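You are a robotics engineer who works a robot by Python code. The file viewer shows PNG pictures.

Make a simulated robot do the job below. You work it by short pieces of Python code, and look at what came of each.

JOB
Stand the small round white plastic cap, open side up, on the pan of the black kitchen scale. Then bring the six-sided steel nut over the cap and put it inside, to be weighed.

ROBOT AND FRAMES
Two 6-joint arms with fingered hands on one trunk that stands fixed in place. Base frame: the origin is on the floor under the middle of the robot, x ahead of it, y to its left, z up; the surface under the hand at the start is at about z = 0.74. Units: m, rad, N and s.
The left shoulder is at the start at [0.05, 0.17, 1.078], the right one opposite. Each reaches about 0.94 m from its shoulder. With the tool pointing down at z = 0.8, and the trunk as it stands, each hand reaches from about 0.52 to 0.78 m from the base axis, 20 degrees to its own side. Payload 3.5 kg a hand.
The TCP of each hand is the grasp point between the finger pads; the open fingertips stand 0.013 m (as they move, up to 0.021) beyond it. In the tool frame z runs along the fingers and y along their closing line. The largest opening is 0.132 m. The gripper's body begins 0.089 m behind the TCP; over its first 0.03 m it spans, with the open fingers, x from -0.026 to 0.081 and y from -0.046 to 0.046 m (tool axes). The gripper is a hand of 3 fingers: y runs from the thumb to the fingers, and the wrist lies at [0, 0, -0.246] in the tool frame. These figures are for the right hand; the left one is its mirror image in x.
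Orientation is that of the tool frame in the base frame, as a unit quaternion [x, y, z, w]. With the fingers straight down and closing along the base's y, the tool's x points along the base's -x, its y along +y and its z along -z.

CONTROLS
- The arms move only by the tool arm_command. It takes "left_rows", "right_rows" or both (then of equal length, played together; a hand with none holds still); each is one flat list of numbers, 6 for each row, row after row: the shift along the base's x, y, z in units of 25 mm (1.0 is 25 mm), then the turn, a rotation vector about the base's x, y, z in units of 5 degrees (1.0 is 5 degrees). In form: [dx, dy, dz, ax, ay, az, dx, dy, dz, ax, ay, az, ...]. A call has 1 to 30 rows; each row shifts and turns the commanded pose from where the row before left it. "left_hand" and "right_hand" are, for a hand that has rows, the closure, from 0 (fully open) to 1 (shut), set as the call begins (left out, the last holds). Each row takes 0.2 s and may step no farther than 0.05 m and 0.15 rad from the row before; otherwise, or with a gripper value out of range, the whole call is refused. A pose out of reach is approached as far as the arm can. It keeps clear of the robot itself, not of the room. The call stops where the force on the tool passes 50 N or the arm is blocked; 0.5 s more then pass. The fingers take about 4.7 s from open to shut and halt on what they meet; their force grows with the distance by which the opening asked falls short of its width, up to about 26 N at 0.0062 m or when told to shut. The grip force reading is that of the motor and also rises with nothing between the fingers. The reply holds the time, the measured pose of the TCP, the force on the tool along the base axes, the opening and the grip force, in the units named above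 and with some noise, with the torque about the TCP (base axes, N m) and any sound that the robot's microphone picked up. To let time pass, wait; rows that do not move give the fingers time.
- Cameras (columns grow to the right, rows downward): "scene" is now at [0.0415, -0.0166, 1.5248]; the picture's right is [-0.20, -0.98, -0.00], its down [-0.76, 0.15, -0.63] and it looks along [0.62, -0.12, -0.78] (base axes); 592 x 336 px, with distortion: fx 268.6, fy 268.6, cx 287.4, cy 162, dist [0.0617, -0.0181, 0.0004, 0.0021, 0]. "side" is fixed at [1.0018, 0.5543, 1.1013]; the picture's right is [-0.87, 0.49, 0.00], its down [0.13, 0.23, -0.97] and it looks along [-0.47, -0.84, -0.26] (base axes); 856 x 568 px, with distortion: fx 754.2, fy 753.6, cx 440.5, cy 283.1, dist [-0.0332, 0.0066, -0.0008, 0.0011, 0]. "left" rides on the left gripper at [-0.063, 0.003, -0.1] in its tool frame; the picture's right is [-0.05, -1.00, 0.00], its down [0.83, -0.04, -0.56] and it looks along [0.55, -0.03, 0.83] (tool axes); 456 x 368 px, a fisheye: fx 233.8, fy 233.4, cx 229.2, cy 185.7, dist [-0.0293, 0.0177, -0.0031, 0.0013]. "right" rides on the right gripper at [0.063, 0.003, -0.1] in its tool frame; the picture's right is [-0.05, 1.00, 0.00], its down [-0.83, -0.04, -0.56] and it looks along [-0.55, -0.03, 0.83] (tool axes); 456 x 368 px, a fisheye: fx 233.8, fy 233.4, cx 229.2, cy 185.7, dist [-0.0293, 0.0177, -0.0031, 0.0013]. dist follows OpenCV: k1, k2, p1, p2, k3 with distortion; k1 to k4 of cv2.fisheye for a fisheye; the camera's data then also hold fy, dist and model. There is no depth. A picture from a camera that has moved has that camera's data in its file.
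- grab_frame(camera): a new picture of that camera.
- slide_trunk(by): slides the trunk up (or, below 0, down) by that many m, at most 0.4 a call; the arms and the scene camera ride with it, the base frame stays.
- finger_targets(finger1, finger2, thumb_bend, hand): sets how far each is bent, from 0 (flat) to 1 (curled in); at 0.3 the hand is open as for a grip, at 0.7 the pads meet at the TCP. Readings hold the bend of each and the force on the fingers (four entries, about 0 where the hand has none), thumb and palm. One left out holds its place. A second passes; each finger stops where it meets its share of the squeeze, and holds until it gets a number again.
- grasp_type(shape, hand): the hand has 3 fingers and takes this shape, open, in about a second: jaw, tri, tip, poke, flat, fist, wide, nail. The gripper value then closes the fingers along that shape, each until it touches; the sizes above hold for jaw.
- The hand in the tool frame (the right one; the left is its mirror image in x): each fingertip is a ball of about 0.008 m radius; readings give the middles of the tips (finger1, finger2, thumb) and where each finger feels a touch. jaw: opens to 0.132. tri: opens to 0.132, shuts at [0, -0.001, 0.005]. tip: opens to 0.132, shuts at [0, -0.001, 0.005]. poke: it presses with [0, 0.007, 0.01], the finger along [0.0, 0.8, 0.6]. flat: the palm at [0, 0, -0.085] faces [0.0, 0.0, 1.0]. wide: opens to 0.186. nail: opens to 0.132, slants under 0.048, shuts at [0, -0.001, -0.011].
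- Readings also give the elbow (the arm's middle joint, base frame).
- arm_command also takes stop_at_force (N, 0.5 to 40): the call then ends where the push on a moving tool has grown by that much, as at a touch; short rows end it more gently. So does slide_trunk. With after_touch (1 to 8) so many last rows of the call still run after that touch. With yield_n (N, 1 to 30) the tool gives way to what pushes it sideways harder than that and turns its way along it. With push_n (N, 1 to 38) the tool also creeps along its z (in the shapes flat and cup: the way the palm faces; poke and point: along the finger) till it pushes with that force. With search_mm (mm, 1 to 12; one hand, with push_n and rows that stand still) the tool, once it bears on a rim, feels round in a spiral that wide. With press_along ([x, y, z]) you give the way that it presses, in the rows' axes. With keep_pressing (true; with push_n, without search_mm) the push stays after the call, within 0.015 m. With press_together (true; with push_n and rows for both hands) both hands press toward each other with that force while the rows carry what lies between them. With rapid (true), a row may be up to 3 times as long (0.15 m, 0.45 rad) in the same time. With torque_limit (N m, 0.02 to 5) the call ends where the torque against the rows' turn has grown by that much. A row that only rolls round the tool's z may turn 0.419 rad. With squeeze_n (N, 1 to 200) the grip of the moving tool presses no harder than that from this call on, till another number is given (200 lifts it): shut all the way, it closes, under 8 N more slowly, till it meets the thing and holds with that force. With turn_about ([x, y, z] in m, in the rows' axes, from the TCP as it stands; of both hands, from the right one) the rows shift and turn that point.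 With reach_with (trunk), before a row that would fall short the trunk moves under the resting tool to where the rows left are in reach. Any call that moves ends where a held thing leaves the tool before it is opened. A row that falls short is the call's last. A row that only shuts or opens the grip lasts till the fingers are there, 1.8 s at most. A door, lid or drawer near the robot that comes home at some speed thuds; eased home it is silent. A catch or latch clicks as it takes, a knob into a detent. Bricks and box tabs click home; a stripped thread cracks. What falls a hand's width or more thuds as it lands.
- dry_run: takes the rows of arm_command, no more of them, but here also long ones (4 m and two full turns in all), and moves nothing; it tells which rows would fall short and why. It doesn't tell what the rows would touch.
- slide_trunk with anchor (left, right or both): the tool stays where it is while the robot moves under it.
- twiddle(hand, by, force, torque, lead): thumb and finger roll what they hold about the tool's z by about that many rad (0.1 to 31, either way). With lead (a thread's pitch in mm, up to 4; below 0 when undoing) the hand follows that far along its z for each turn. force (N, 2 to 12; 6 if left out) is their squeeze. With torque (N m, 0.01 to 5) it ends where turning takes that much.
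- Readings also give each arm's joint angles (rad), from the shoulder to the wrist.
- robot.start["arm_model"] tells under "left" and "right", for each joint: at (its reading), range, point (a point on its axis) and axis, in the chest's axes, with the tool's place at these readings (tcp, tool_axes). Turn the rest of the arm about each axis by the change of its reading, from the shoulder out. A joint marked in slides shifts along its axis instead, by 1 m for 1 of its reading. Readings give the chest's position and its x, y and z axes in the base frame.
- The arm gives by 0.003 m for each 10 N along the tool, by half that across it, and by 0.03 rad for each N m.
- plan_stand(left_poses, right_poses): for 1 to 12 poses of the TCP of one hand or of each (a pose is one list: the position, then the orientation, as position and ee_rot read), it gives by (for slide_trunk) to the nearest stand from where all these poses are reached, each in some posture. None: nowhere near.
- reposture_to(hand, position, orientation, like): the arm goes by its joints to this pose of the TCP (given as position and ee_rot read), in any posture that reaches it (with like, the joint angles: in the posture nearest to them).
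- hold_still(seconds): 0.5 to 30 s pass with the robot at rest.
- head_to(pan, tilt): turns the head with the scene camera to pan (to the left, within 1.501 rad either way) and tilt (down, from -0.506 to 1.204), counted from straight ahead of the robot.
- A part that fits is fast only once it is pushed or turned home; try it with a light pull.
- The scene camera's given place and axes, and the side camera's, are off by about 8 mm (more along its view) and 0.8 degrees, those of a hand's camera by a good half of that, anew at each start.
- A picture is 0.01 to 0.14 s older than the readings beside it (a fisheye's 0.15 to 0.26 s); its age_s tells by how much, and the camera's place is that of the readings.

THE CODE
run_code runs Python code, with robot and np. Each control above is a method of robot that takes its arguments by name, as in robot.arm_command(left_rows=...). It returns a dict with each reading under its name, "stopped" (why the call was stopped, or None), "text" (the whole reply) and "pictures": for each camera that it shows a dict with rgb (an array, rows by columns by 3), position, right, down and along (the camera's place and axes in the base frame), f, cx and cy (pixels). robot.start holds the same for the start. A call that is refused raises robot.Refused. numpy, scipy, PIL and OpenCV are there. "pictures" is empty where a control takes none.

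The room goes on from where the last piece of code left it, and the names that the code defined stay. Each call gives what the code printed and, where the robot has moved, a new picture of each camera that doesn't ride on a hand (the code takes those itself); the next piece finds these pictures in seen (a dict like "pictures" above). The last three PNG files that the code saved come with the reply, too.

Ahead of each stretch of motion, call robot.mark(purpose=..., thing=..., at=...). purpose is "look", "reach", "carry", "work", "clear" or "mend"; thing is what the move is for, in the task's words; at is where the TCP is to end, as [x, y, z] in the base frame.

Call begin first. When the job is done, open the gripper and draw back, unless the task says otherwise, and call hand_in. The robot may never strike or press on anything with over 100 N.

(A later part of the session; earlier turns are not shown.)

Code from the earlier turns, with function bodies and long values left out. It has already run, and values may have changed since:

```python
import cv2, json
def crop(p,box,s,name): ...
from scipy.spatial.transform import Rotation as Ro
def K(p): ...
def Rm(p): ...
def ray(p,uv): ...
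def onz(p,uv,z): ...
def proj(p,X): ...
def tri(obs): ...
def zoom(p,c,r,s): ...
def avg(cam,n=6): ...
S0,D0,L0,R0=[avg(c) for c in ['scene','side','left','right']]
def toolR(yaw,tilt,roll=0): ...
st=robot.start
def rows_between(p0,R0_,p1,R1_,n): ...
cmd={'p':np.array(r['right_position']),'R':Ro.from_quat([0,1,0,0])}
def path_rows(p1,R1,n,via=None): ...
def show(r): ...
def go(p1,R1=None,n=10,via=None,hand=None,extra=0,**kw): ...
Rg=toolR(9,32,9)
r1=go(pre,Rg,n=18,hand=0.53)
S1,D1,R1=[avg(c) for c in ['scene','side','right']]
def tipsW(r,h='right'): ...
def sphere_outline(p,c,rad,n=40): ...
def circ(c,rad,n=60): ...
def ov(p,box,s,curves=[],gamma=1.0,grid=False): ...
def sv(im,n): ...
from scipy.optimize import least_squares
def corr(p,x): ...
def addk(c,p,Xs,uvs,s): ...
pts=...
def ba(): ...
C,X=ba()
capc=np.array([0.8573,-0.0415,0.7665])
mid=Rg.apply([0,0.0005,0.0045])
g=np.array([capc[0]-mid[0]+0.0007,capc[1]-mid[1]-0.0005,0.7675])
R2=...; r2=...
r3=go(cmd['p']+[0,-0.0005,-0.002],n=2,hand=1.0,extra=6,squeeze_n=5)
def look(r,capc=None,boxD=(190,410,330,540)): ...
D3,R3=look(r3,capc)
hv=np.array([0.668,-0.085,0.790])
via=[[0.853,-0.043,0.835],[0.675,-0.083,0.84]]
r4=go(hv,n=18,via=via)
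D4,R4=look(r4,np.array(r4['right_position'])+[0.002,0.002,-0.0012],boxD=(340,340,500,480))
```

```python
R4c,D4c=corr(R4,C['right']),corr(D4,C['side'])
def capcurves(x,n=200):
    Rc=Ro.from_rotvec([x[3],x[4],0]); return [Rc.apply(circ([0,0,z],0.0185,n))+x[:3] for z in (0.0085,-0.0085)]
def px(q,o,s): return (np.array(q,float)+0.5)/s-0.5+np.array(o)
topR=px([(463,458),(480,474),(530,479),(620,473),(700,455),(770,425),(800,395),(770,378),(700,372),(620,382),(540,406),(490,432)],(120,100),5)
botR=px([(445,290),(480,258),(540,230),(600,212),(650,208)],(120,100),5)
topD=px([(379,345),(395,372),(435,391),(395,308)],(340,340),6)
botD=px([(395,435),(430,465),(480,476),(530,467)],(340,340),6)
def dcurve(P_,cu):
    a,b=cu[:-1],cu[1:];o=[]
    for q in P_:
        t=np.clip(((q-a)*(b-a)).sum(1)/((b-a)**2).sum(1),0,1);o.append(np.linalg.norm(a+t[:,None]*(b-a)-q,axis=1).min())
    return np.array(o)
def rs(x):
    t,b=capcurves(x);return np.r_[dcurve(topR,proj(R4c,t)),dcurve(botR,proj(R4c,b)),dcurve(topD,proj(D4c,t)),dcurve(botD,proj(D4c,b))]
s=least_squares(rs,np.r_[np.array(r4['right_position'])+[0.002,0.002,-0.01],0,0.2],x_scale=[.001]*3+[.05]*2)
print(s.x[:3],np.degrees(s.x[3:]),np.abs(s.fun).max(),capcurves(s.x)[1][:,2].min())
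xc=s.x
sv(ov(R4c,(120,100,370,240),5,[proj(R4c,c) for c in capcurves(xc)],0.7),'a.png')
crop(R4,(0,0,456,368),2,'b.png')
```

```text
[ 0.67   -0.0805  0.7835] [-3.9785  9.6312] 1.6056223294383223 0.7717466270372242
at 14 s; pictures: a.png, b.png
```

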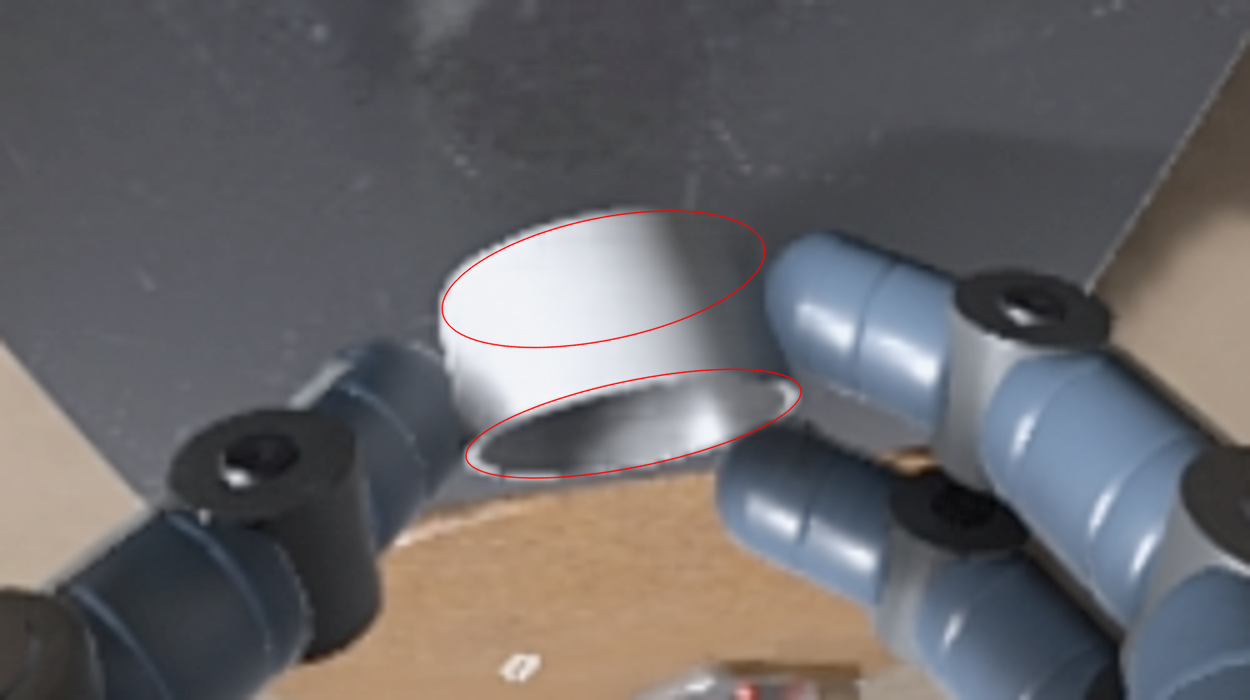

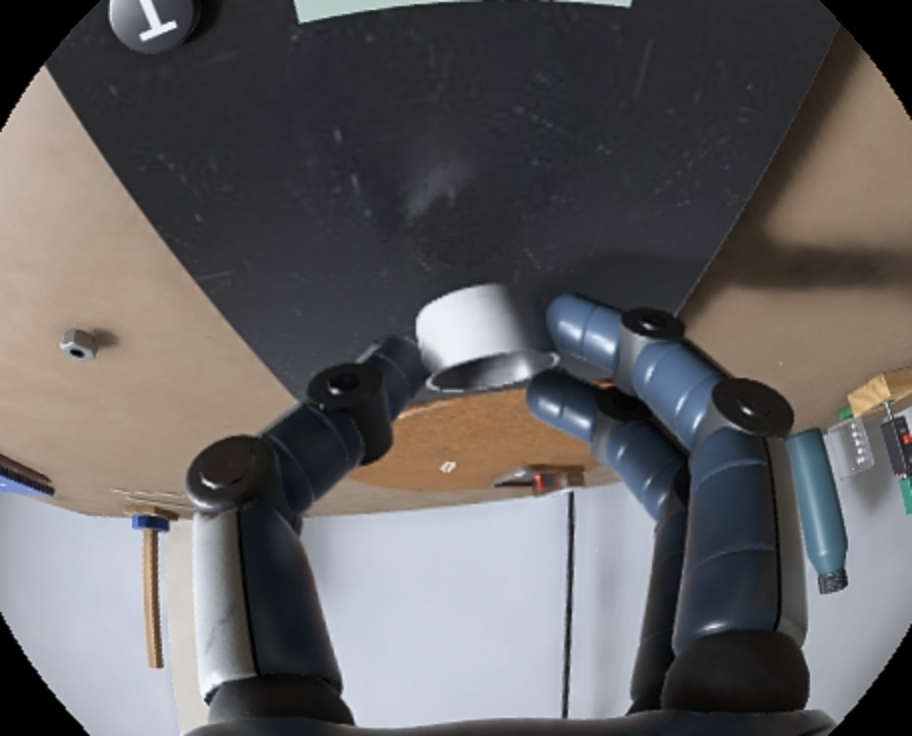

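```python
Rp=Ro.from_rotvec(np.radians([3,-5.5,0]))*Rg
r5=go(cmd['p']+[0,0,-0.0195],Rp,n=8,stop_at_force=2)
D5,R5=look(r5,np.array([0.671,-0.0805,0.774]),boxD=(340,350,540,480))
```

```text
stopped stopped in row 7 (right hand): the force on the tool changed by as much as was asked; the commanded pose now lies on the row's line, as far along as the tool got
time_s: 16.3
right_position: [0.6663, -0.0837, 0.7779]
right_ee_rot: [0.006, 0.949, 0.061, 0.311]
right_wrist_force: [-0.7, -0.3, 1.0]
right_wrist_torque: [0.05, -0.03, 0.02]
right_gripper_width: 0.0294
right_gripper_force: 3.7
right_shape: jaw
right_bend: [0.59, 0.62, 0.62]
right_finger forces: [3.2, 2.3, 0.0, 0.1, 3.5, 0.0]
right_fingertips: [[0.0118, 0.0266, 0.0065], [-0.0125, 0.0221, 0.0038], [0.0001, -0.0213, 0.0033]]
right_touch: [[0.0097, 0.0211, 0.0064], [-0.0069, 0.0212, 0.0099], [0.0015, -0.0139, 0.0045]]
right_joint angles: [-0.122, 1.36, 0.0, 0.066, 0.061, -0.716, -1.47]
right_elbow: [0.4237, -0.1247, 0.998]
right joints allow a turn about the tool's z of: [4.363, -1.396]
chest position: [-0.0003, 0.0007, 1.0776]
stopped in row 7 (right hand): the force on the tool changed by as much as was asked; the commanded pose now lies on the row's line, as far along as the tool got
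[[ 0.6599 -0.056   0.7689]
 [ 0.678  -0.062   0.7849]
 [ 0.6687 -0.1045  0.7727]]
at 16 s; pictures: scene, side, a.png, b.png
```

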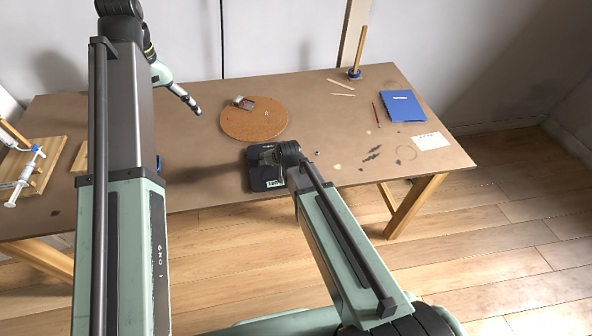

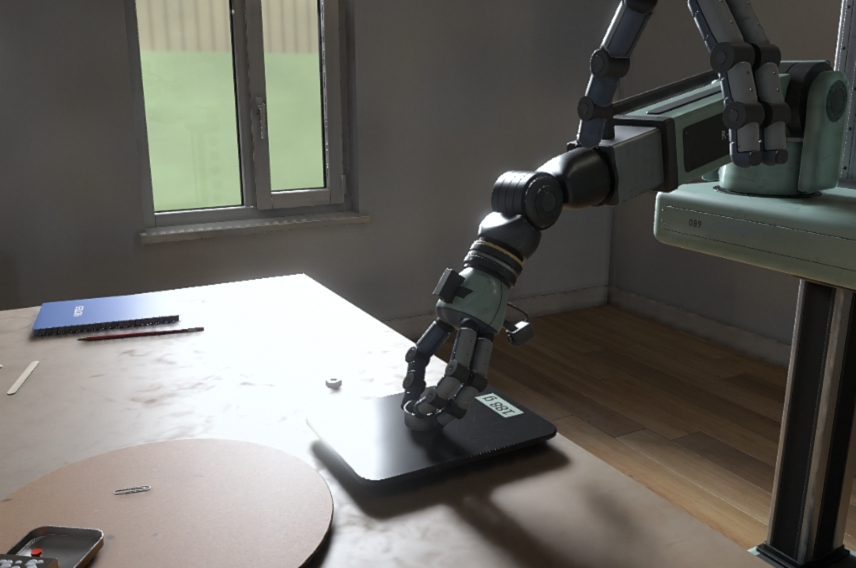

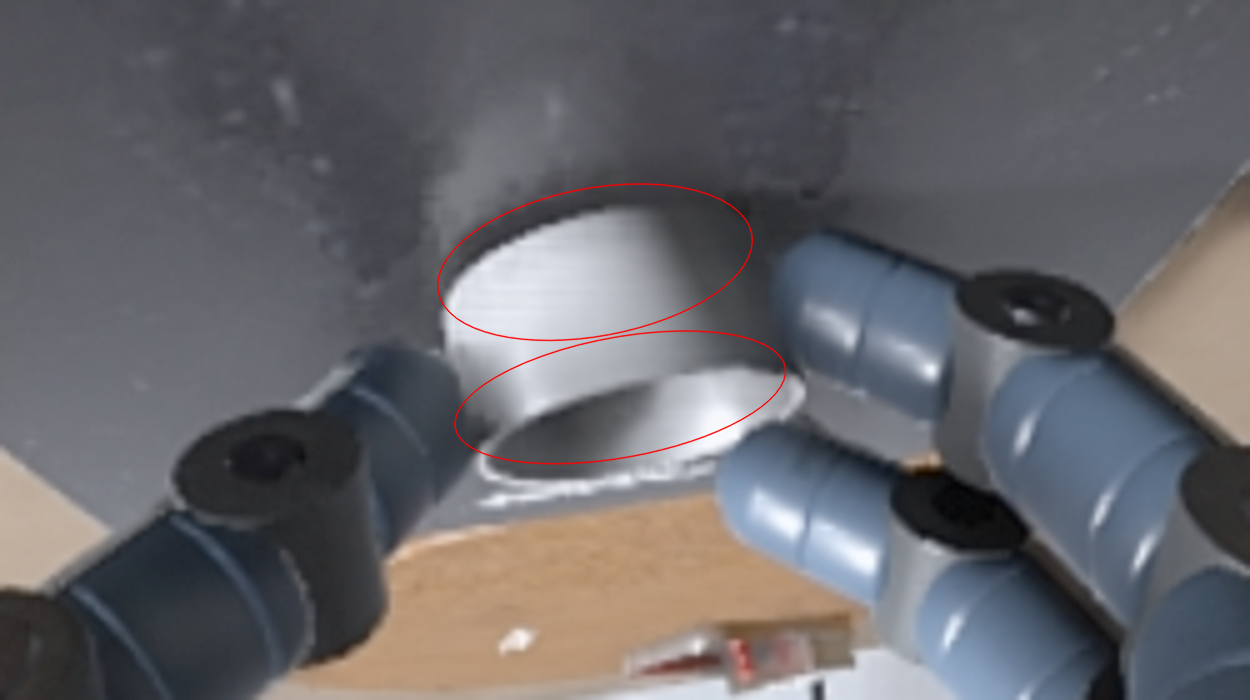

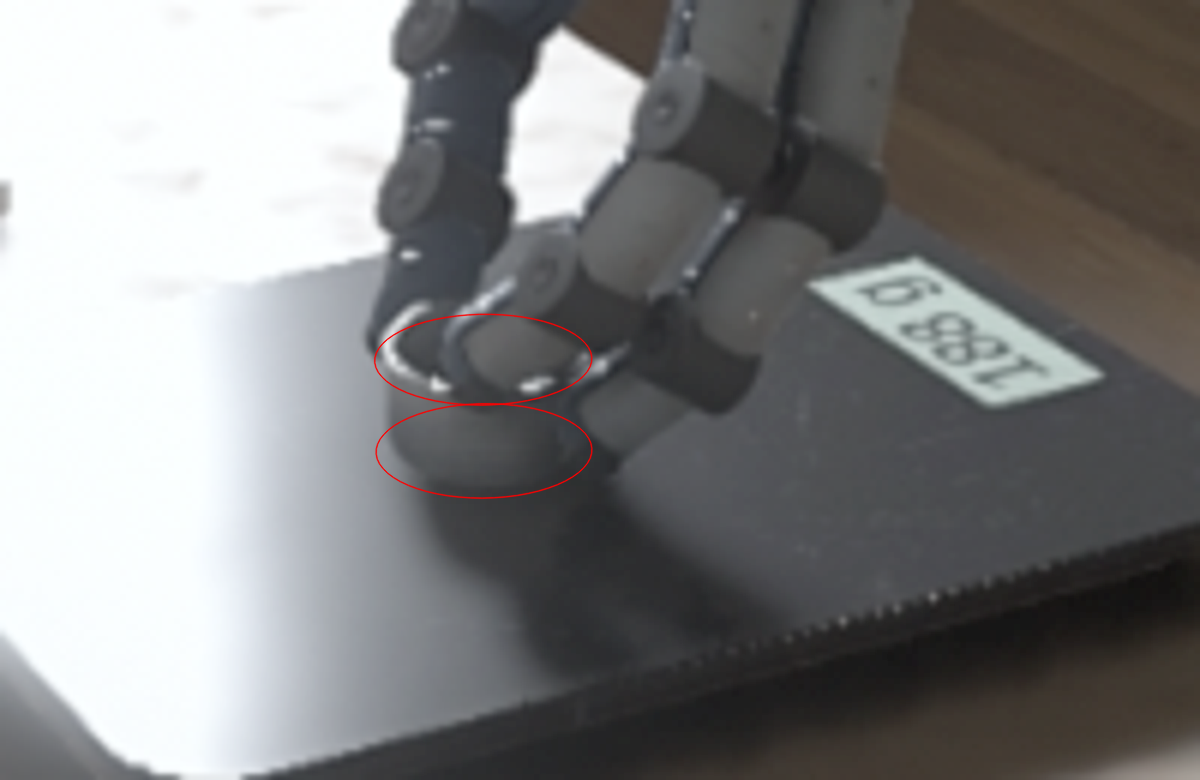

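```python
R5c=corr(R5,C['right']);D0c=corr(D0,C['side'])
def hexc(c,af,ang,z):
    t=np.radians(ang+30+60*np.arange(7));return np.c_[c[0]+af/np.sqrt(3)*np.cos(t),c[1]+af/np.sqrt(3)*np.sin(t),np.full(7,z)]
def rect(p,c,z,half=0.025,n=400):
    g_=np.linspace(half,-half,n);Xg,Yg=np.meshgrid(g_,g_,indexing='ij')
    uv=proj(p,np.c_[Xg.ravel()+c[0],Yg.ravel()+c[1],np.full(n*n,z)]).reshape(n,n,2).astype(np.float32)
    return cv2.remap(p['rgb'],uv[...,0],uv[...,1],cv2.INTER_CUBIC)
nut=X['nut']
print(proj(R4c,nut),proj(R5c,nut))
sv(np.vstack([np.hstack([rect(p,nut,0.746) for p in (R4c,R5c,D0c)]),np.hstack([zoom(p,proj(p,nut)[0],20,10) for p in (R4c,R5c,D0c)])]),'a.png')
```

```text
[[ 39.4596 171.6999]] [[ 33.5673 191.1465]]
at 16 s; pictures: a.png
```

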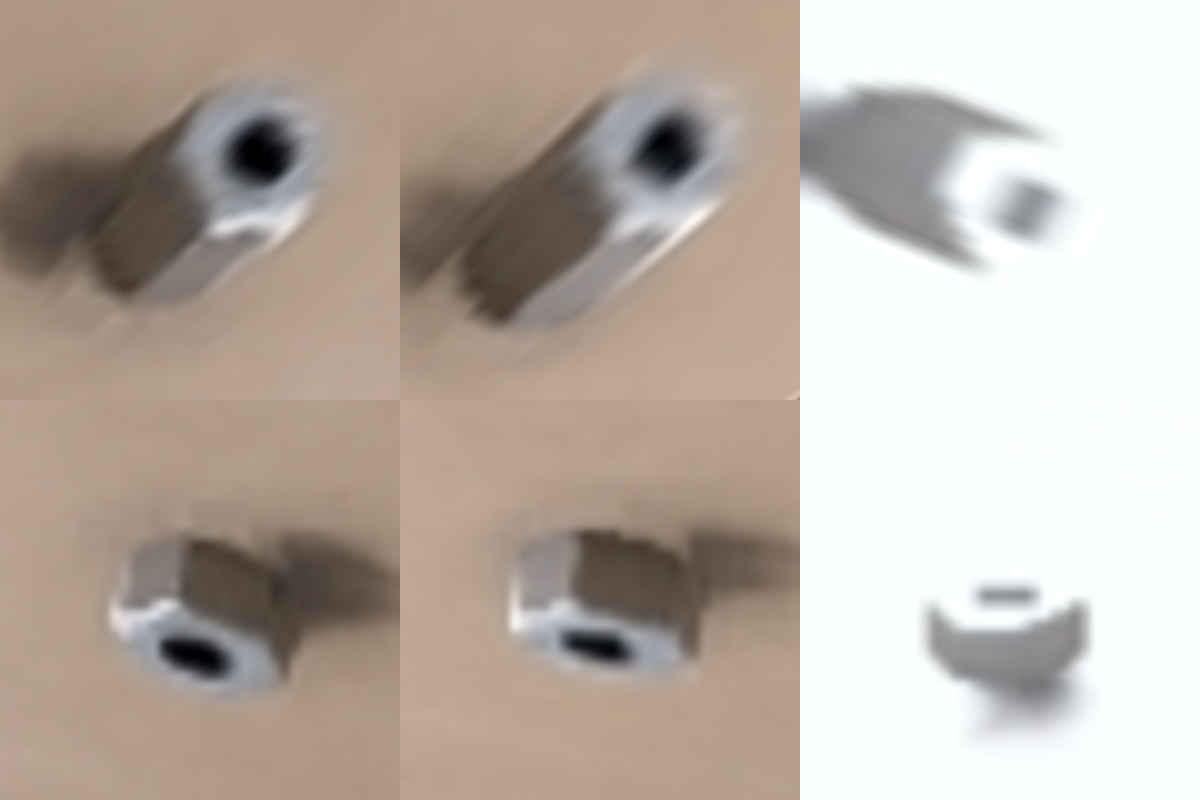

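```python
cmd['R']=Ro.from_quat(r5['right_ee_rot'])
robot.mark(purpose="clear",thing="small round white plastic cap",at=[float(v) for v in cmd['p']])
r6=robot.arm_command(right_rows=[0.]*6,right_hand=0.56);show(r6)
D6,R6=look(r6,np.array([0.669,-0.0805,0.776]),boxD=(340,350,540,480))
```

```text
stopped None
time_s: 17.5
right_position: [0.6665, -0.0834, 0.7781]
right_ee_rot: [0.007, 0.948, 0.065, 0.311]
right_wrist_force: [0.2, 0.2, -1.0]
right_mean force: [0.23, -0.17, 0.36]
right_wrist_torque: [-0.03, 0.05, -0.03]
right_gripper_width: 0.0578
right_gripper_force: 0.0
right_shape: jaw
right_bend: [0.52, 0.53, 0.52]
right_finger forces: [0.1, 0.1, 0.0, 0.0, 0.0, 0.0]
right_fingertips: [[0.0125, 0.0377, 0.0054], [-0.0118, 0.0357, 0.0052], [-0.0003, -0.0369, 0.0044]]
right_joint angles: [-0.119, 1.358, 0.0, 0.065, 0.073, -0.714, -1.477]
right_elbow: [0.4268, -0.1231, 0.9977]
right joints allow a turn about the tool's z of: [4.363, -1.396]
chest position: [-0.0002, 0.0007, 1.0776]
[[ 0.6586 -0.0447  0.7712]
 [ 0.6781 -0.048   0.7855]
 [ 0.6703 -0.1195  0.7701]]
at 18 s; pictures: scene, side, a.png, b.png
```

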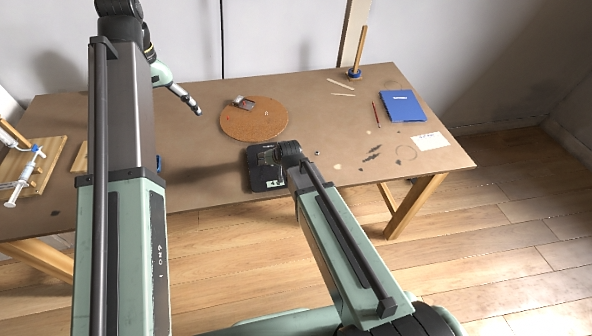

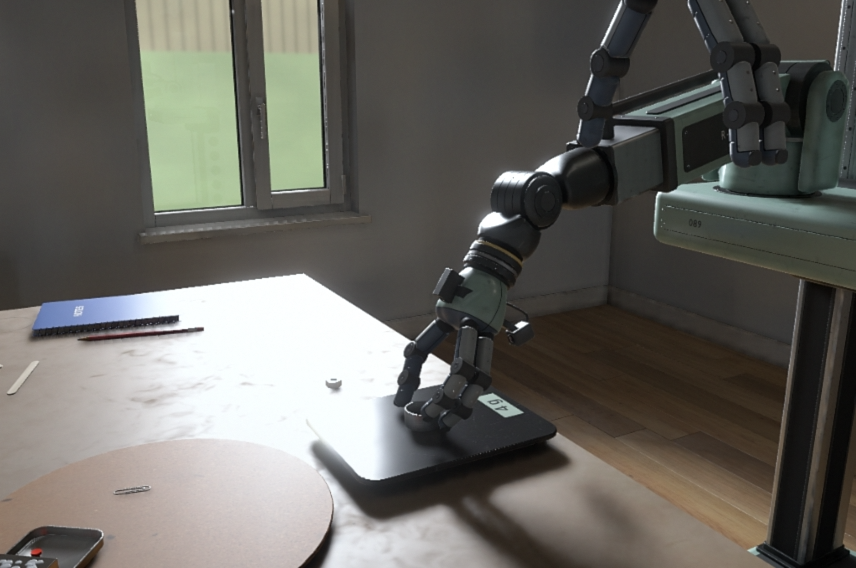

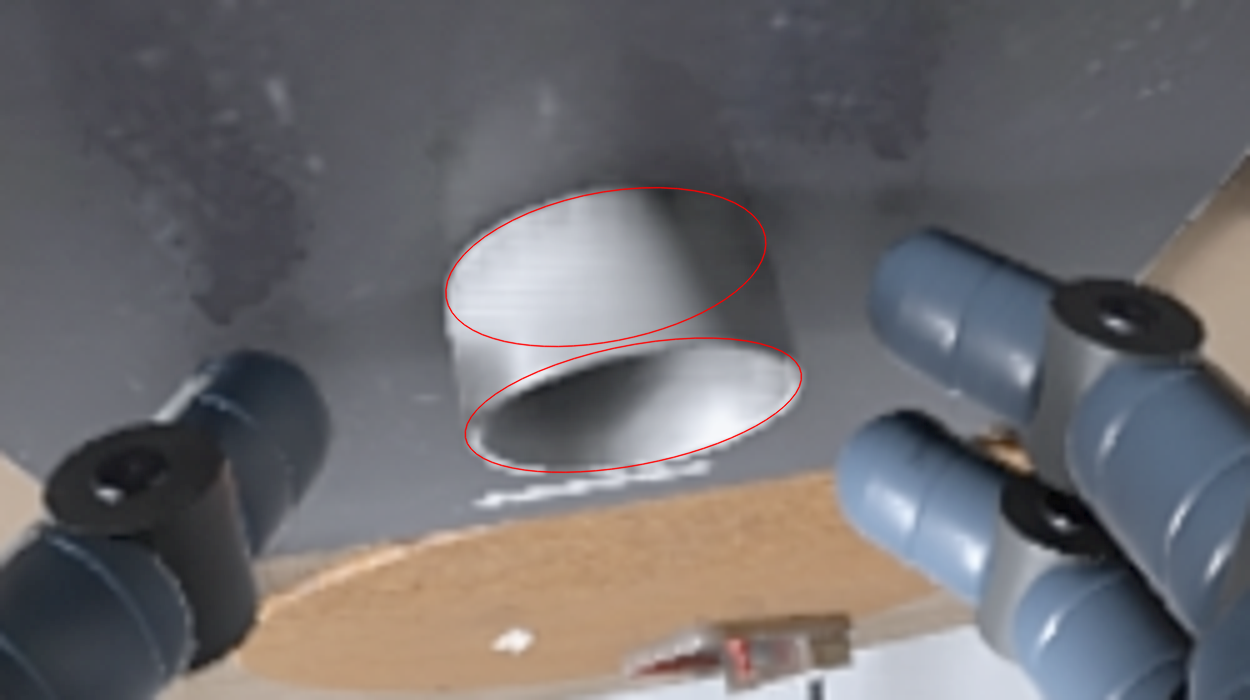

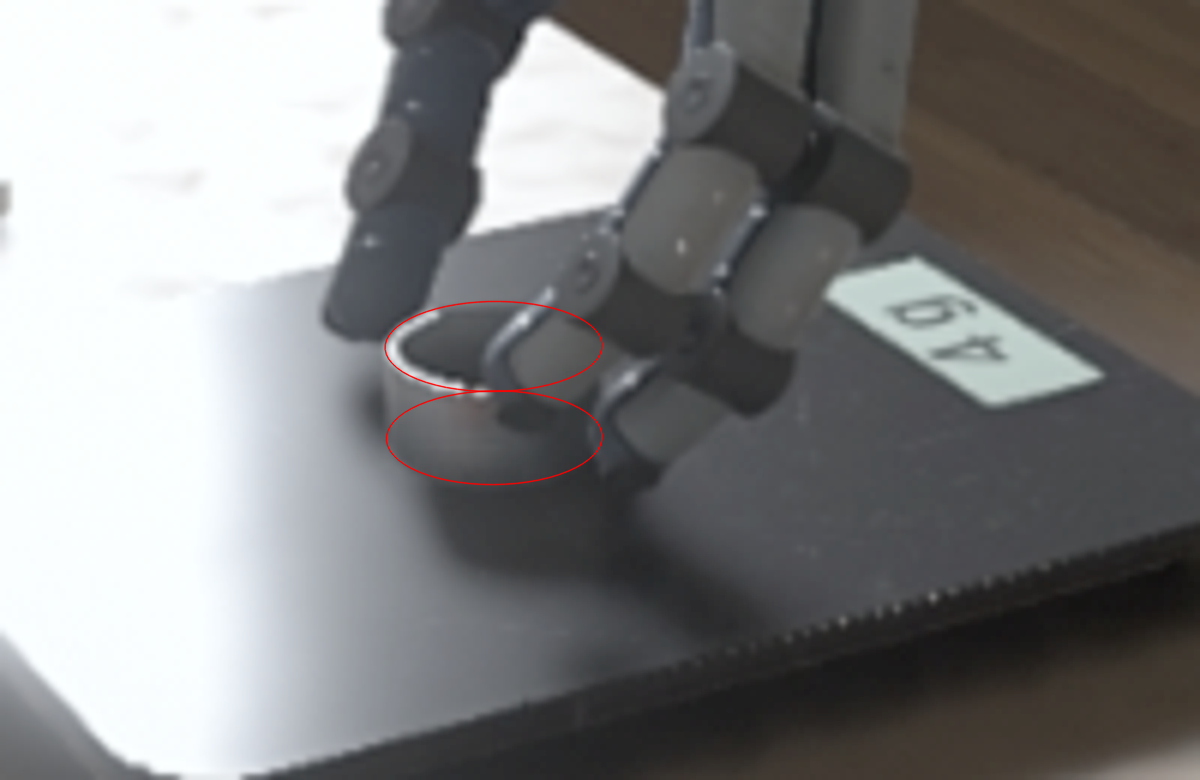

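```python
pts['nut']+= [('right',R4,tuple(px((195,655-400),(19,151),10))),('right',R5,tuple(px((595-400,648-400),(13,171),10)))]
pts['cap2']=[('right',R6,tuple(px((633,405),(120,100),5))),('side',D6,tuple(px((494,348),(340,350),6)))]
C,X=ba()
nut=X['nut']
Rn=toolR(30,0)
cmd['R']=Ro.from_quat(r6['right_ee_rot']);cmd['p']=np.array(r6['right_position'])
hv=np.array([nut[0],nut[1],0.80])
via=[cmd['p']+[0,0,0.07],cmd['p']+[0,0,0.07],[nut[0],nut[1]+0.01,0.85]]
dr=robot.dry_run(right_rows=path_rows(hv,Rn,18,via)+[0,0,-2.6,0,0,0])['text'];print(dr)
if 'every row' in dr:
    robot.mark(purpose="reach",thing="six-sided steel nut",at=[float(nut[0]),float(nut[1]),0.748])
    r7=go(hv,Rn,n=18,via=via,hand=0.0)
    r7=robot.grasp_type(shape='nail',hand='right');show(r7)
    D7,R7,S7=[avg(c) for c in ['side','right','scene']]
    R7c=corr(R7,C['right'])
    crop(R7,(0,0,456,368),2,'a.png')
    sv(np.hstack([rect(R7c,nut,nut[2],0.02,600),zoom(R7c,proj(R7c,nut)[0],25,12)]),'b.png');print(proj(R7c,nut))
```

```text
scene [ 0.0004 -0.0013  0.0002  0.0038 -0.0007 -0.0077]
side [-0.0044  0.0037  0.0054  0.0055  0.0023  0.0006]
right [-0.0061 -0.0026 -0.0048  0.0012  0.0008  0.0032]
left [ 0.0015 -0.0022 -0.0076  0.005   0.005   0.0008]
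nut [ 0.6947 -0.2614  0.7477] [0.0008 0.0012 0.0008]
button [ 0.5736 -0.1373  0.7597] [0.001  0.0013 0.001 ]
disp [ 0.5741 -0.08    0.758 ] [0.001  0.0013 0.001 ]
cap [ 0.8571 -0.0412  0.7663] [0.0007 0.0006 0.0006]
logo [ 0.7494 -0.0808  0.7594] [0.0017 0.0014 0.0038]
cap2 [ 0.6684 -0.0806  0.7752] [0.0009 0.0005 0.0005]
[ 0.3 -0.7  0.5  0.2 -0.4  1.7  0.4 -1.3 -0.2 -0.2 -1.1 -0.  -0.1  0.3
 -0.7 -0.  -0.7 -0.4  0.7  0.1  0.5  0.5 -0.7  0.6 -0.1  0.5 -0.1  0.1
 -0.4 -1.  -0.2 -0.9 -0.1 -1.5 -0.   0.1  1.3  0.3  0.1 -1.2  0.8 -0.5
  0.4  0.1  0.1 -0.4 -0.1 -0.3 -0.4 -1.   0.  -0.  -0.1 -0.  -0.   0.
 -0.2  0.1 -0.4  0.5  0.6  0.6 -0.4  0.8  0.1  0.1  0.1  0.1 -0.   0.1
 -0.1  0.3  0.4  0.5]
every row is in reach
right fingertips at the last pose, as now bent (base frame): [[0.666, -0.235, 0.729], [0.688, -0.224, 0.729], [0.714, -0.293, 0.73]]
stopped None
time_s: 21.5
right_position: [0.6938, -0.2622, 0.8001]
right_ee_rot: [-0.26, 0.966, 0.0, 0.0]
right_wrist_force: [-0.4, -0.5, -0.1]
right_wrist_torque: [0.01, 0.01, -0.02]
right_gripper_width: 0.1313
right_gripper_force: 0.2
right_shape: jaw
right_bend: [0.29, 0.3, 0.31]
right_finger forces: [0.1, 0.0, 0.0, 0.0, 0.0, 0.0]
right_fingertips: [[0.0117, 0.0752, 0.0051], [-0.0112, 0.0733, 0.0044], [-0.0001, -0.0747, 0.0041]]
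right_joint angles: [0.143, 1.522, 0.0, 0.232, 0.0, -1.524, -2.243]
right_elbow: [0.5949, -0.246, 1.0514]
right joints allow a turn about the tool's z of: [5.236, -0.698]
chest position: [-0.0, 0.0005, 1.0776]
stopped None
time_s: 22.4
right_position: [0.6938, -0.2623, 0.8001]
right_ee_rot: [-0.26, 0.966, 0.0, 0.0]
right_wrist_force: [0.0, 1.0, -0.1]
right_wrist_torque: [0.02, -0.05, 0.01]
right_gripper_width: 0.1313
right_gripper_force: 0.1
right_shape: nail
right_bend: [0.29, 0.3, 0.31]
right_finger forces: [0.0, 0.0, 0.1, 0.1, 0.1, 0.1]
right_fingertips: [[0.0117, 0.0752, 0.0051], [-0.0112, 0.0733, 0.0044], [-0.0001, -0.0747, 0.0041]]
right_joint angles: [0.143, 1.522, 0.0, 0.232, -0.002, -1.524, -2.243]
right_elbow: [0.5949, -0.246, 1.0514]
chest position: [-0.0, 0.0005, 1.0776]
[[238.4748 146.7261]]
at 22 s; pictures: scene, side, a.png, b.png
```

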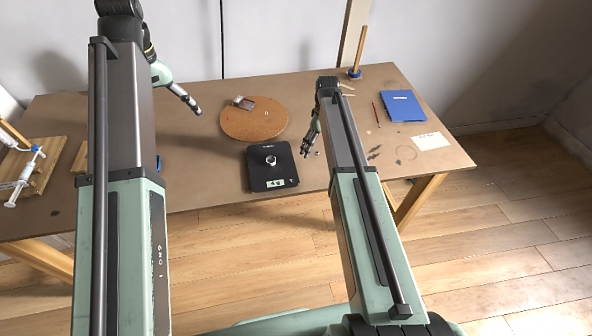

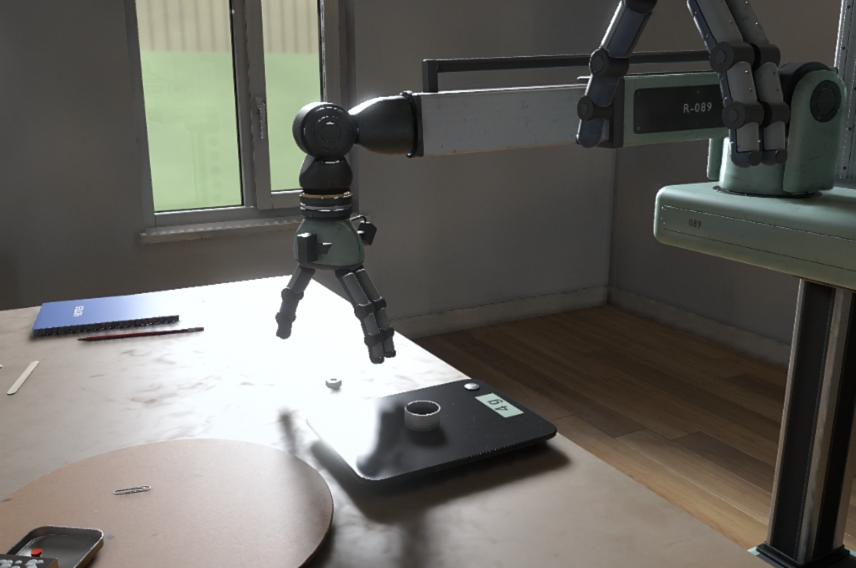

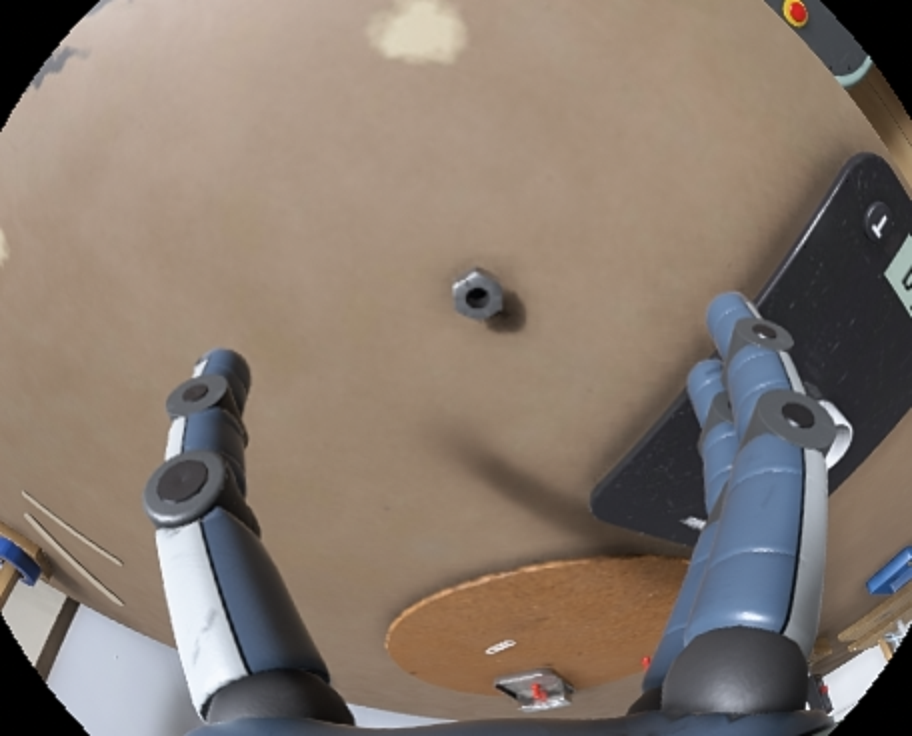

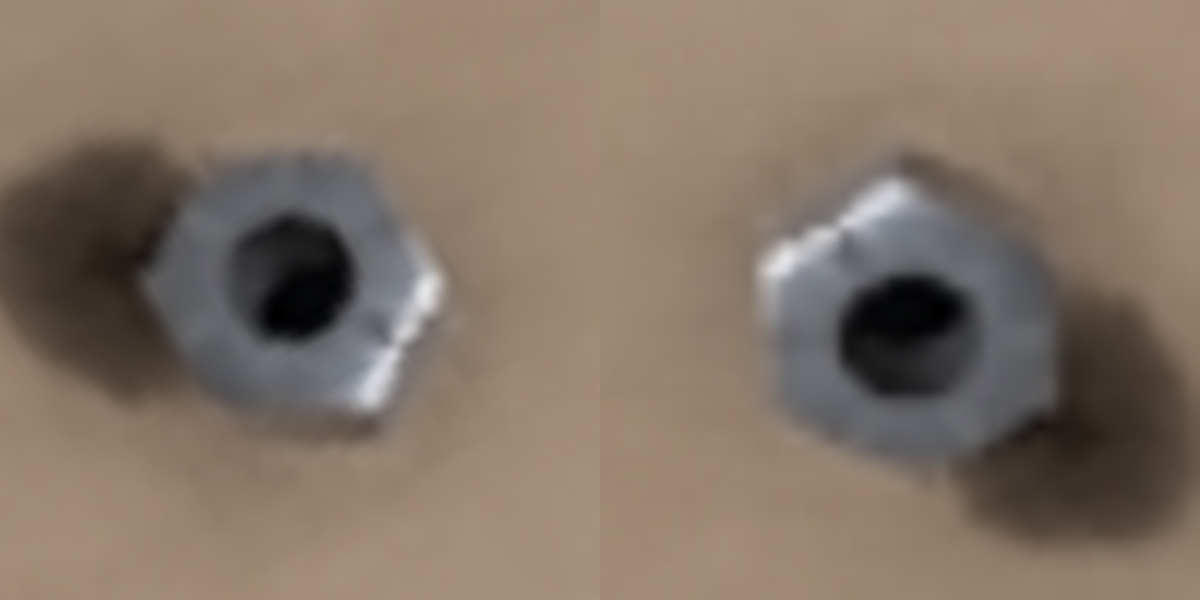

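```python
pts['nut']+=[('right',R7,tuple(px((912-600,336),(213,121),12)))]
pts['button']+=[('right',R7,(439.5,111))]
C,X=ba();nut=X['nut']
cmd['p']=np.array(r7['right_position'])
r8=go([nut[0],nut[1],0.757],n=18,hand=0.79)
def look2(r,nutc,boxD=(280,320,400,410)):
    D_,R_=[avg(c,4) for c in ['side','right']]
    Rc,Dc=corr(R_,C['right']),corr(D_,C['side'])
    cu=lambda p:[proj(p,hexc(nutc,0.017,0,nutc[2]-z)) for z in (0,0.009)]+[sphere_outline(p,c,0.008) for c in tipsW(r)]
    sv(ov(Rc,(140,120,350,270),6,cu(Rc),0.7),'a.png')
    sv(ov(Dc,boxD,9,cu(Dc),0.8),'b.png')
    print(tipsW(r)); return D_,R_
D8,R8=look2(r8,nut)
```

```text
scene [-0.0001 -0.0015  0.0017  0.0041 -0.001  -0.0073]
side [-0.0044  0.0037  0.0053  0.0055  0.0023  0.0005]
right [-0.0064 -0.003  -0.0041 -0.0016  0.0039  0.0021]
left [ 0.0012 -0.0023 -0.008   0.0052  0.0047  0.0004]
nut [ 0.6955 -0.2605  0.748 ] [0.0005 0.0006 0.0007]
button [ 0.5741 -0.1357  0.761 ] [0.0007 0.0009 0.0007]
disp [ 0.5744 -0.0795  0.7583] [0.001  0.0012 0.0009]
cap [ 0.8572 -0.0409  0.7665] [0.0007 0.0006 0.0006]
logo [ 0.75   -0.0807  0.7594] [0.0016 0.0014 0.0037]
cap2 [ 0.6684 -0.0805  0.7752] [0.0009 0.0005 0.0005]
[ 0.4 -0.6  0.5  0.3 -0.9  1.7  0.6 -1.2 -0.2 -0.  -1.6 -0.1 -0.1  0.3
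 -0.7 -0.  -0.7 -0.3  0.7  0.1  0.5  0.5 -0.7  0.7 -0.1  0.6 -0.1  0.2
 -0.4 -0.9 -0.2 -1.  -0.6 -1.2 -0.   0.2  1.3  0.1  0.2 -0.9  0.9 -0.1
  0.3 -0.7  0.  -0.   0.6 -1.1  1.1  0.2 -0.6 -0.9 -1.  -0.3  0.1  0.1
 -0.1 -0.   0.   0.1 -0.2  0.1 -0.3  0.6  0.5  0.5 -0.3  0.7  0.3  0.2
  0.2  0.1  0.1  0.1 -0.2  0.3  0.4  0.6]
stopped None
time_s: 28.1
right_position: [0.6974, -0.2597, 0.7556]
right_ee_rot: [-0.26, 0.966, 0.0, 0.0]
right_wrist_force: [0.3, -0.1, 0.5]
right_wrist_torque: [-0.01, 0.0, -0.01]
right_gripper_width: 0.0275
right_gripper_force: 0.1
right_shape: nail
right_bend: [0.67, 0.67, 0.51]
right_finger forces: [0.0, 0.0, 0.0, 0.1, 0.1, 0.0]
right_fingertips: [[0.0123, 0.0217, -0.0102], [-0.0123, 0.0219, -0.0105], [0.0, -0.0231, -0.0116]]
right_joint angles: [0.136, 1.457, 0.0, 0.237, -0.002, -1.457, -2.236]
right_elbow: [0.5995, -0.2466, 1.0145]
right joints allow a turn about the tool's z of: [5.236, -0.698]
chest position: [-0.0, 0.0005, 1.0776]
[[ 0.6759 -0.2471  0.7658]
 [ 0.697  -0.2346  0.7661]
 [ 0.709  -0.2797  0.7672]]
at 28 s; pictures: scene, side, a.png, b.png
```

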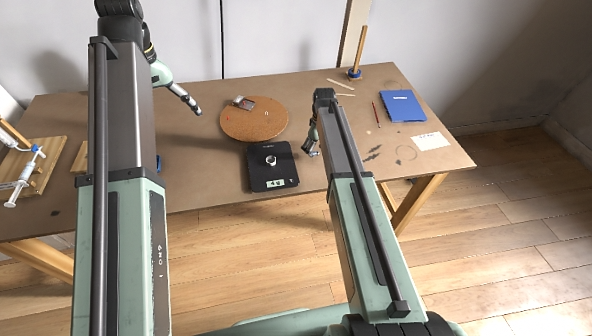

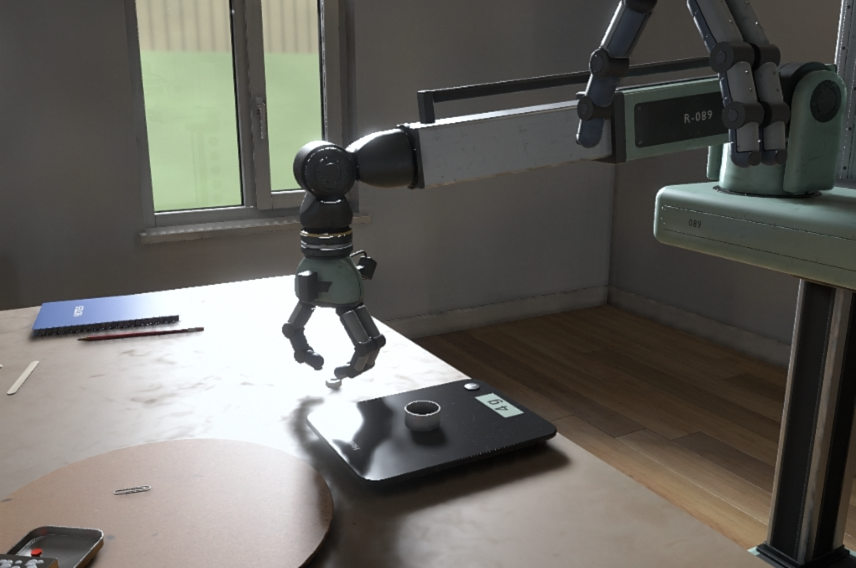

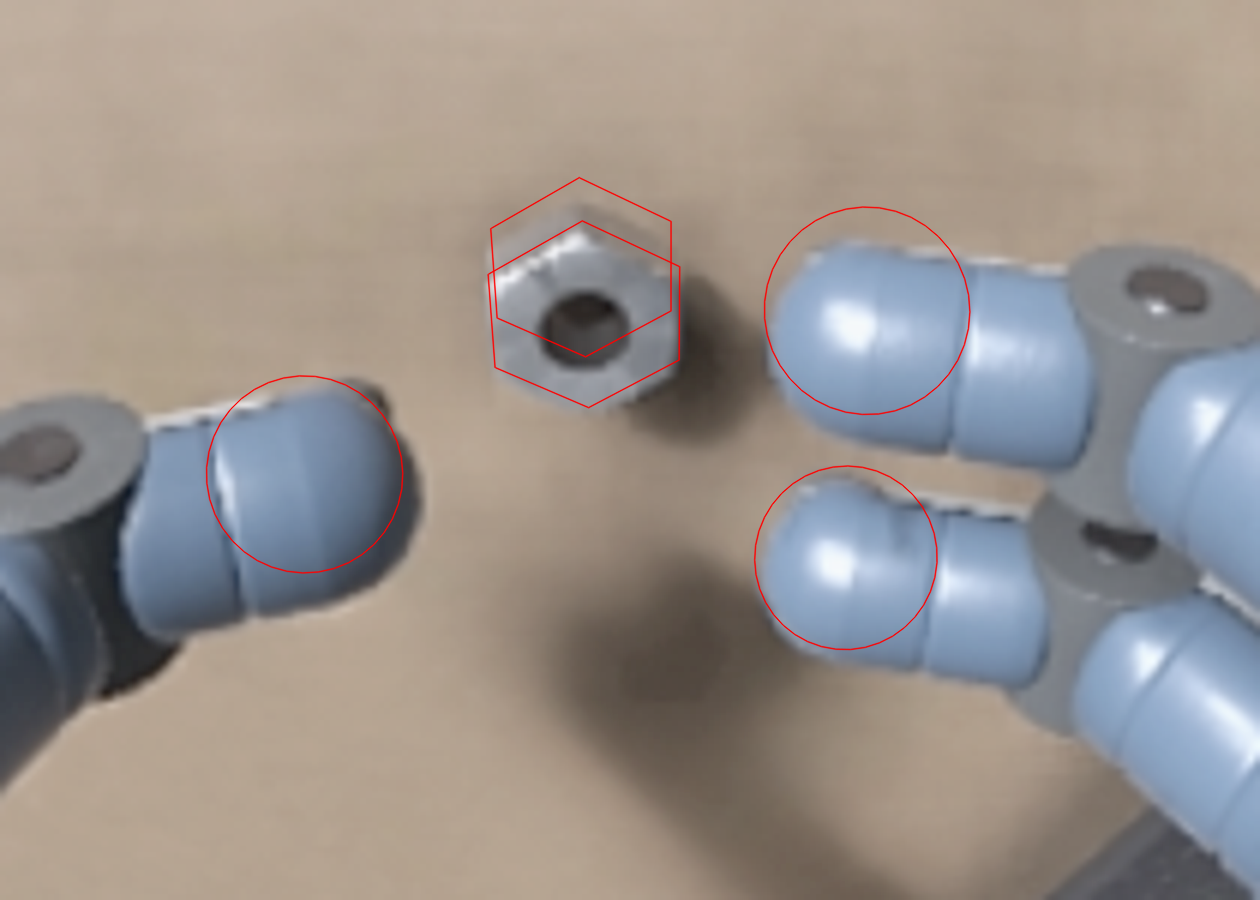

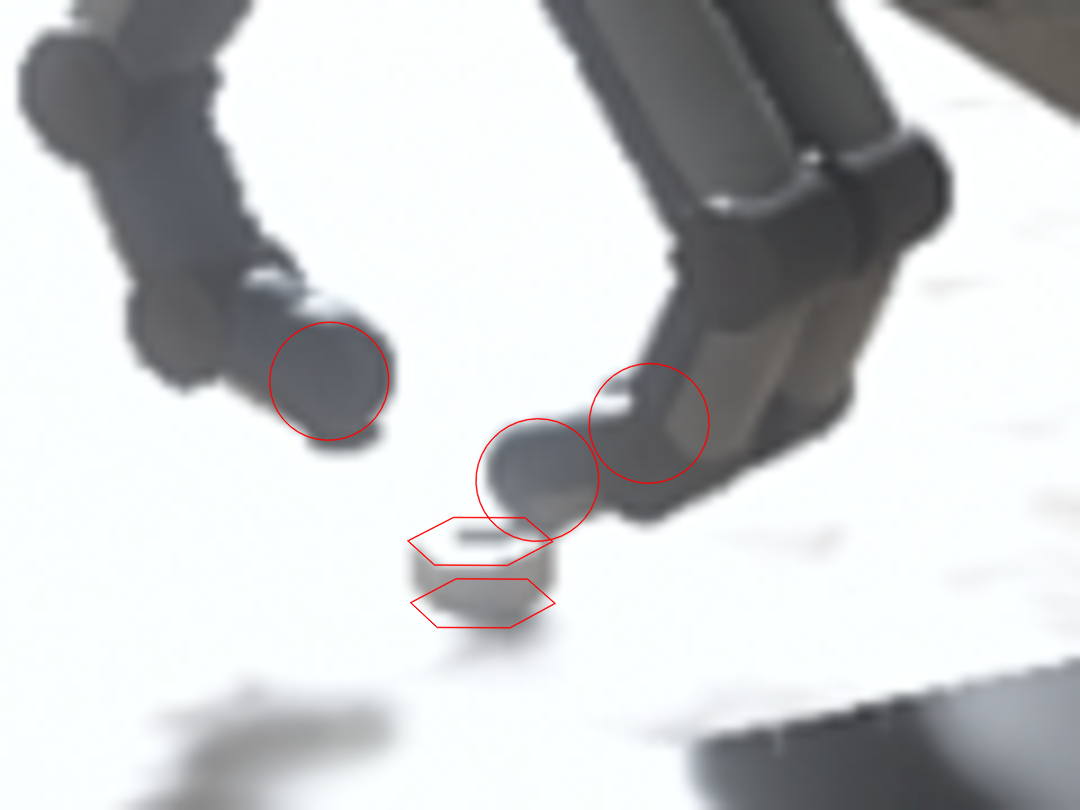

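```python
# hand pose from the camera's given place
def pose_from(p):
    Rt=Rm(p)@Rct.T; return np.array(p['position'])-Rt@pct,Rt
Rt0=Ro.from_quat(r7['right_ee_rot']).as_matrix();Rct=Rt0.T@Rm(R7);pct=Rt0.T@(R7['position']-r7['right_position'])
print(pct)
for p_,r_ in [(R0,st),(R1,r1),(R2,r2),(R3,r3),(R4,r4),(R5,r5),(R6,r6),(R7,r7),(R8,r8)]:
    print(pose_from(p_)[0],np.array(r_['right_position']), Ro.from_quat(r_['right_ee_rot']).inv().apply(p_['position']-r_['right_position']))
R8c=corr(R8,C['right'])
uv=px((584,330),(140,120),6)
print(onz(R8c,uv,0.748),onz(R8c,uv,0.749))
tt=[onz(R8c,px(q,(140,120),6),z) for q,z in zip([(870,343),(852,568),(320,492)],tipsW(r8)[:,2])]
print(np.array(tt),(tt[0]+tt[1])/4+tt[2]/2)
```

```text
[ 0.0625  0.0026 -0.0989]
[ 0.5578 -0.3692  1.0193] [ 0.5576 -0.3719  1.0184] [ 0.0625  0.0058 -0.0997]
[ 0.821  -0.0459  0.8184] [ 0.8223 -0.047   0.8177] [ 0.0636  0.0042 -0.0999]
[ 0.8548 -0.0408  0.7691] [ 0.8555 -0.0412  0.7693] [ 0.0633  0.0037 -0.099 ]
[ 0.854  -0.0391  0.7691] [ 0.8549 -0.0418  0.7681] [ 0.063   0.0053 -0.0999]
[ 0.6678 -0.0828  0.7931] [ 0.6677 -0.0833  0.7916] [ 0.0617  0.0035 -0.1001]
[ 0.6661 -0.0827  0.7783] [ 0.6663 -0.0837  0.7779] [ 0.0627  0.004  -0.0991]
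[ 0.6661 -0.0838  0.7784] [ 0.6665 -0.0834  0.7781] [ 0.0628  0.0026 -0.0993]
[ 0.6938 -0.2623  0.8001] [ 0.6938 -0.2623  0.8001] [ 0.0625  0.0026 -0.0989]
[ 0.6973 -0.2574  0.7563] [ 0.6974 -0.2597  0.7556] [ 0.0614  0.0049 -0.0996]
[ 0.6967 -0.26    0.748 ] [ 0.6962 -0.2603  0.749 ]
[[ 0.6782 -0.2452  0.7658]
 [ 0.6978 -0.2333  0.7661]
 [ 0.7101 -0.2778  0.7672]] [ 0.6991 -0.2585  0.7666]
at 28 s; pictures: none, as the robot has not moved
```

```python
robot.mark(purpose="reach",thing="six-sided steel nut",at=[0.695,-0.2607,0.739])
r9=go(cmd['p']+[-0.0024,-0.0011,-0.013],n=4)
r9=robot.arm_command(right_rows=[0.]*6*5,push_n=3);show(r9)
D9,R9=look2(r9,nut)
```

```text
stopped None
time_s: 29.2
right_position: [0.6954, -0.2613, 0.7434]
right_ee_rot: [-0.26, 0.966, 0.0, 0.0]
right_wrist_force: [0.1, 0.0, -0.2]
right_wrist_torque: [0.03, -0.02, 0.0]
right_gripper_width: 0.0275
right_gripper_force: 0.2
right_shape: nail
right_bend: [0.67, 0.67, 0.51]
right_finger forces: [0.1, 0.0, 0.0, 0.0, 0.1, 0.0]
right_fingertips: [[0.0123, 0.0217, -0.0102], [-0.0123, 0.0219, -0.0105], [0.0, -0.0231, -0.0116]]
right_joint angles: [0.141, 1.436, 0.0, 0.236, 0.0, -1.436, -2.241]
right_elbow: [0.5958, -0.2466, 1.0038]
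right joints allow a turn about the tool's z of: [5.236, -0.698]
chest position: [-0.0, 0.0005, 1.0776]
stopped None
time_s: 30.6
right_position: [0.6943, -0.2616, 0.7379]
right_ee_rot: [-0.26, 0.966, 0.0, 0.0]
right_wrist_force: [0.2, 0.7, 1.0]
right_mean force: [0.08, -0.07, 0.26]
right_wrist_torque: [0.02, 0.0, 0.04]
right_gripper_width: 0.0275
right_gripper_force: 0.1
right_shape: nail
right_bend: [0.67, 0.67, 0.51]
right_finger forces: [0.6, 0.1, 0.0, 0.1, 0.0, 0.0]
right_fingertips: [[0.0123, 0.0217, -0.0102], [-0.0123, 0.0219, -0.0105], [0.0, -0.0231, -0.0116]]
right_touch: [[0.0107, 0.0166, -0.0017], -, -]
right_joint angles: [0.141, 1.429, 0.0, 0.237, -0.002, -1.429, -2.241]
right_elbow: [0.5963, -0.2486, 1.0015]
right joints allow a turn about the tool's z of: [5.236, -0.698]
chest position: [-0.0, 0.0005, 1.0776]
[[ 0.6728 -0.249   0.7481]
 [ 0.6939 -0.2365  0.7484]
 [ 0.7059 -0.2816  0.7495]]
at 31 s; pictures: scene, side, a.png, b.png
```

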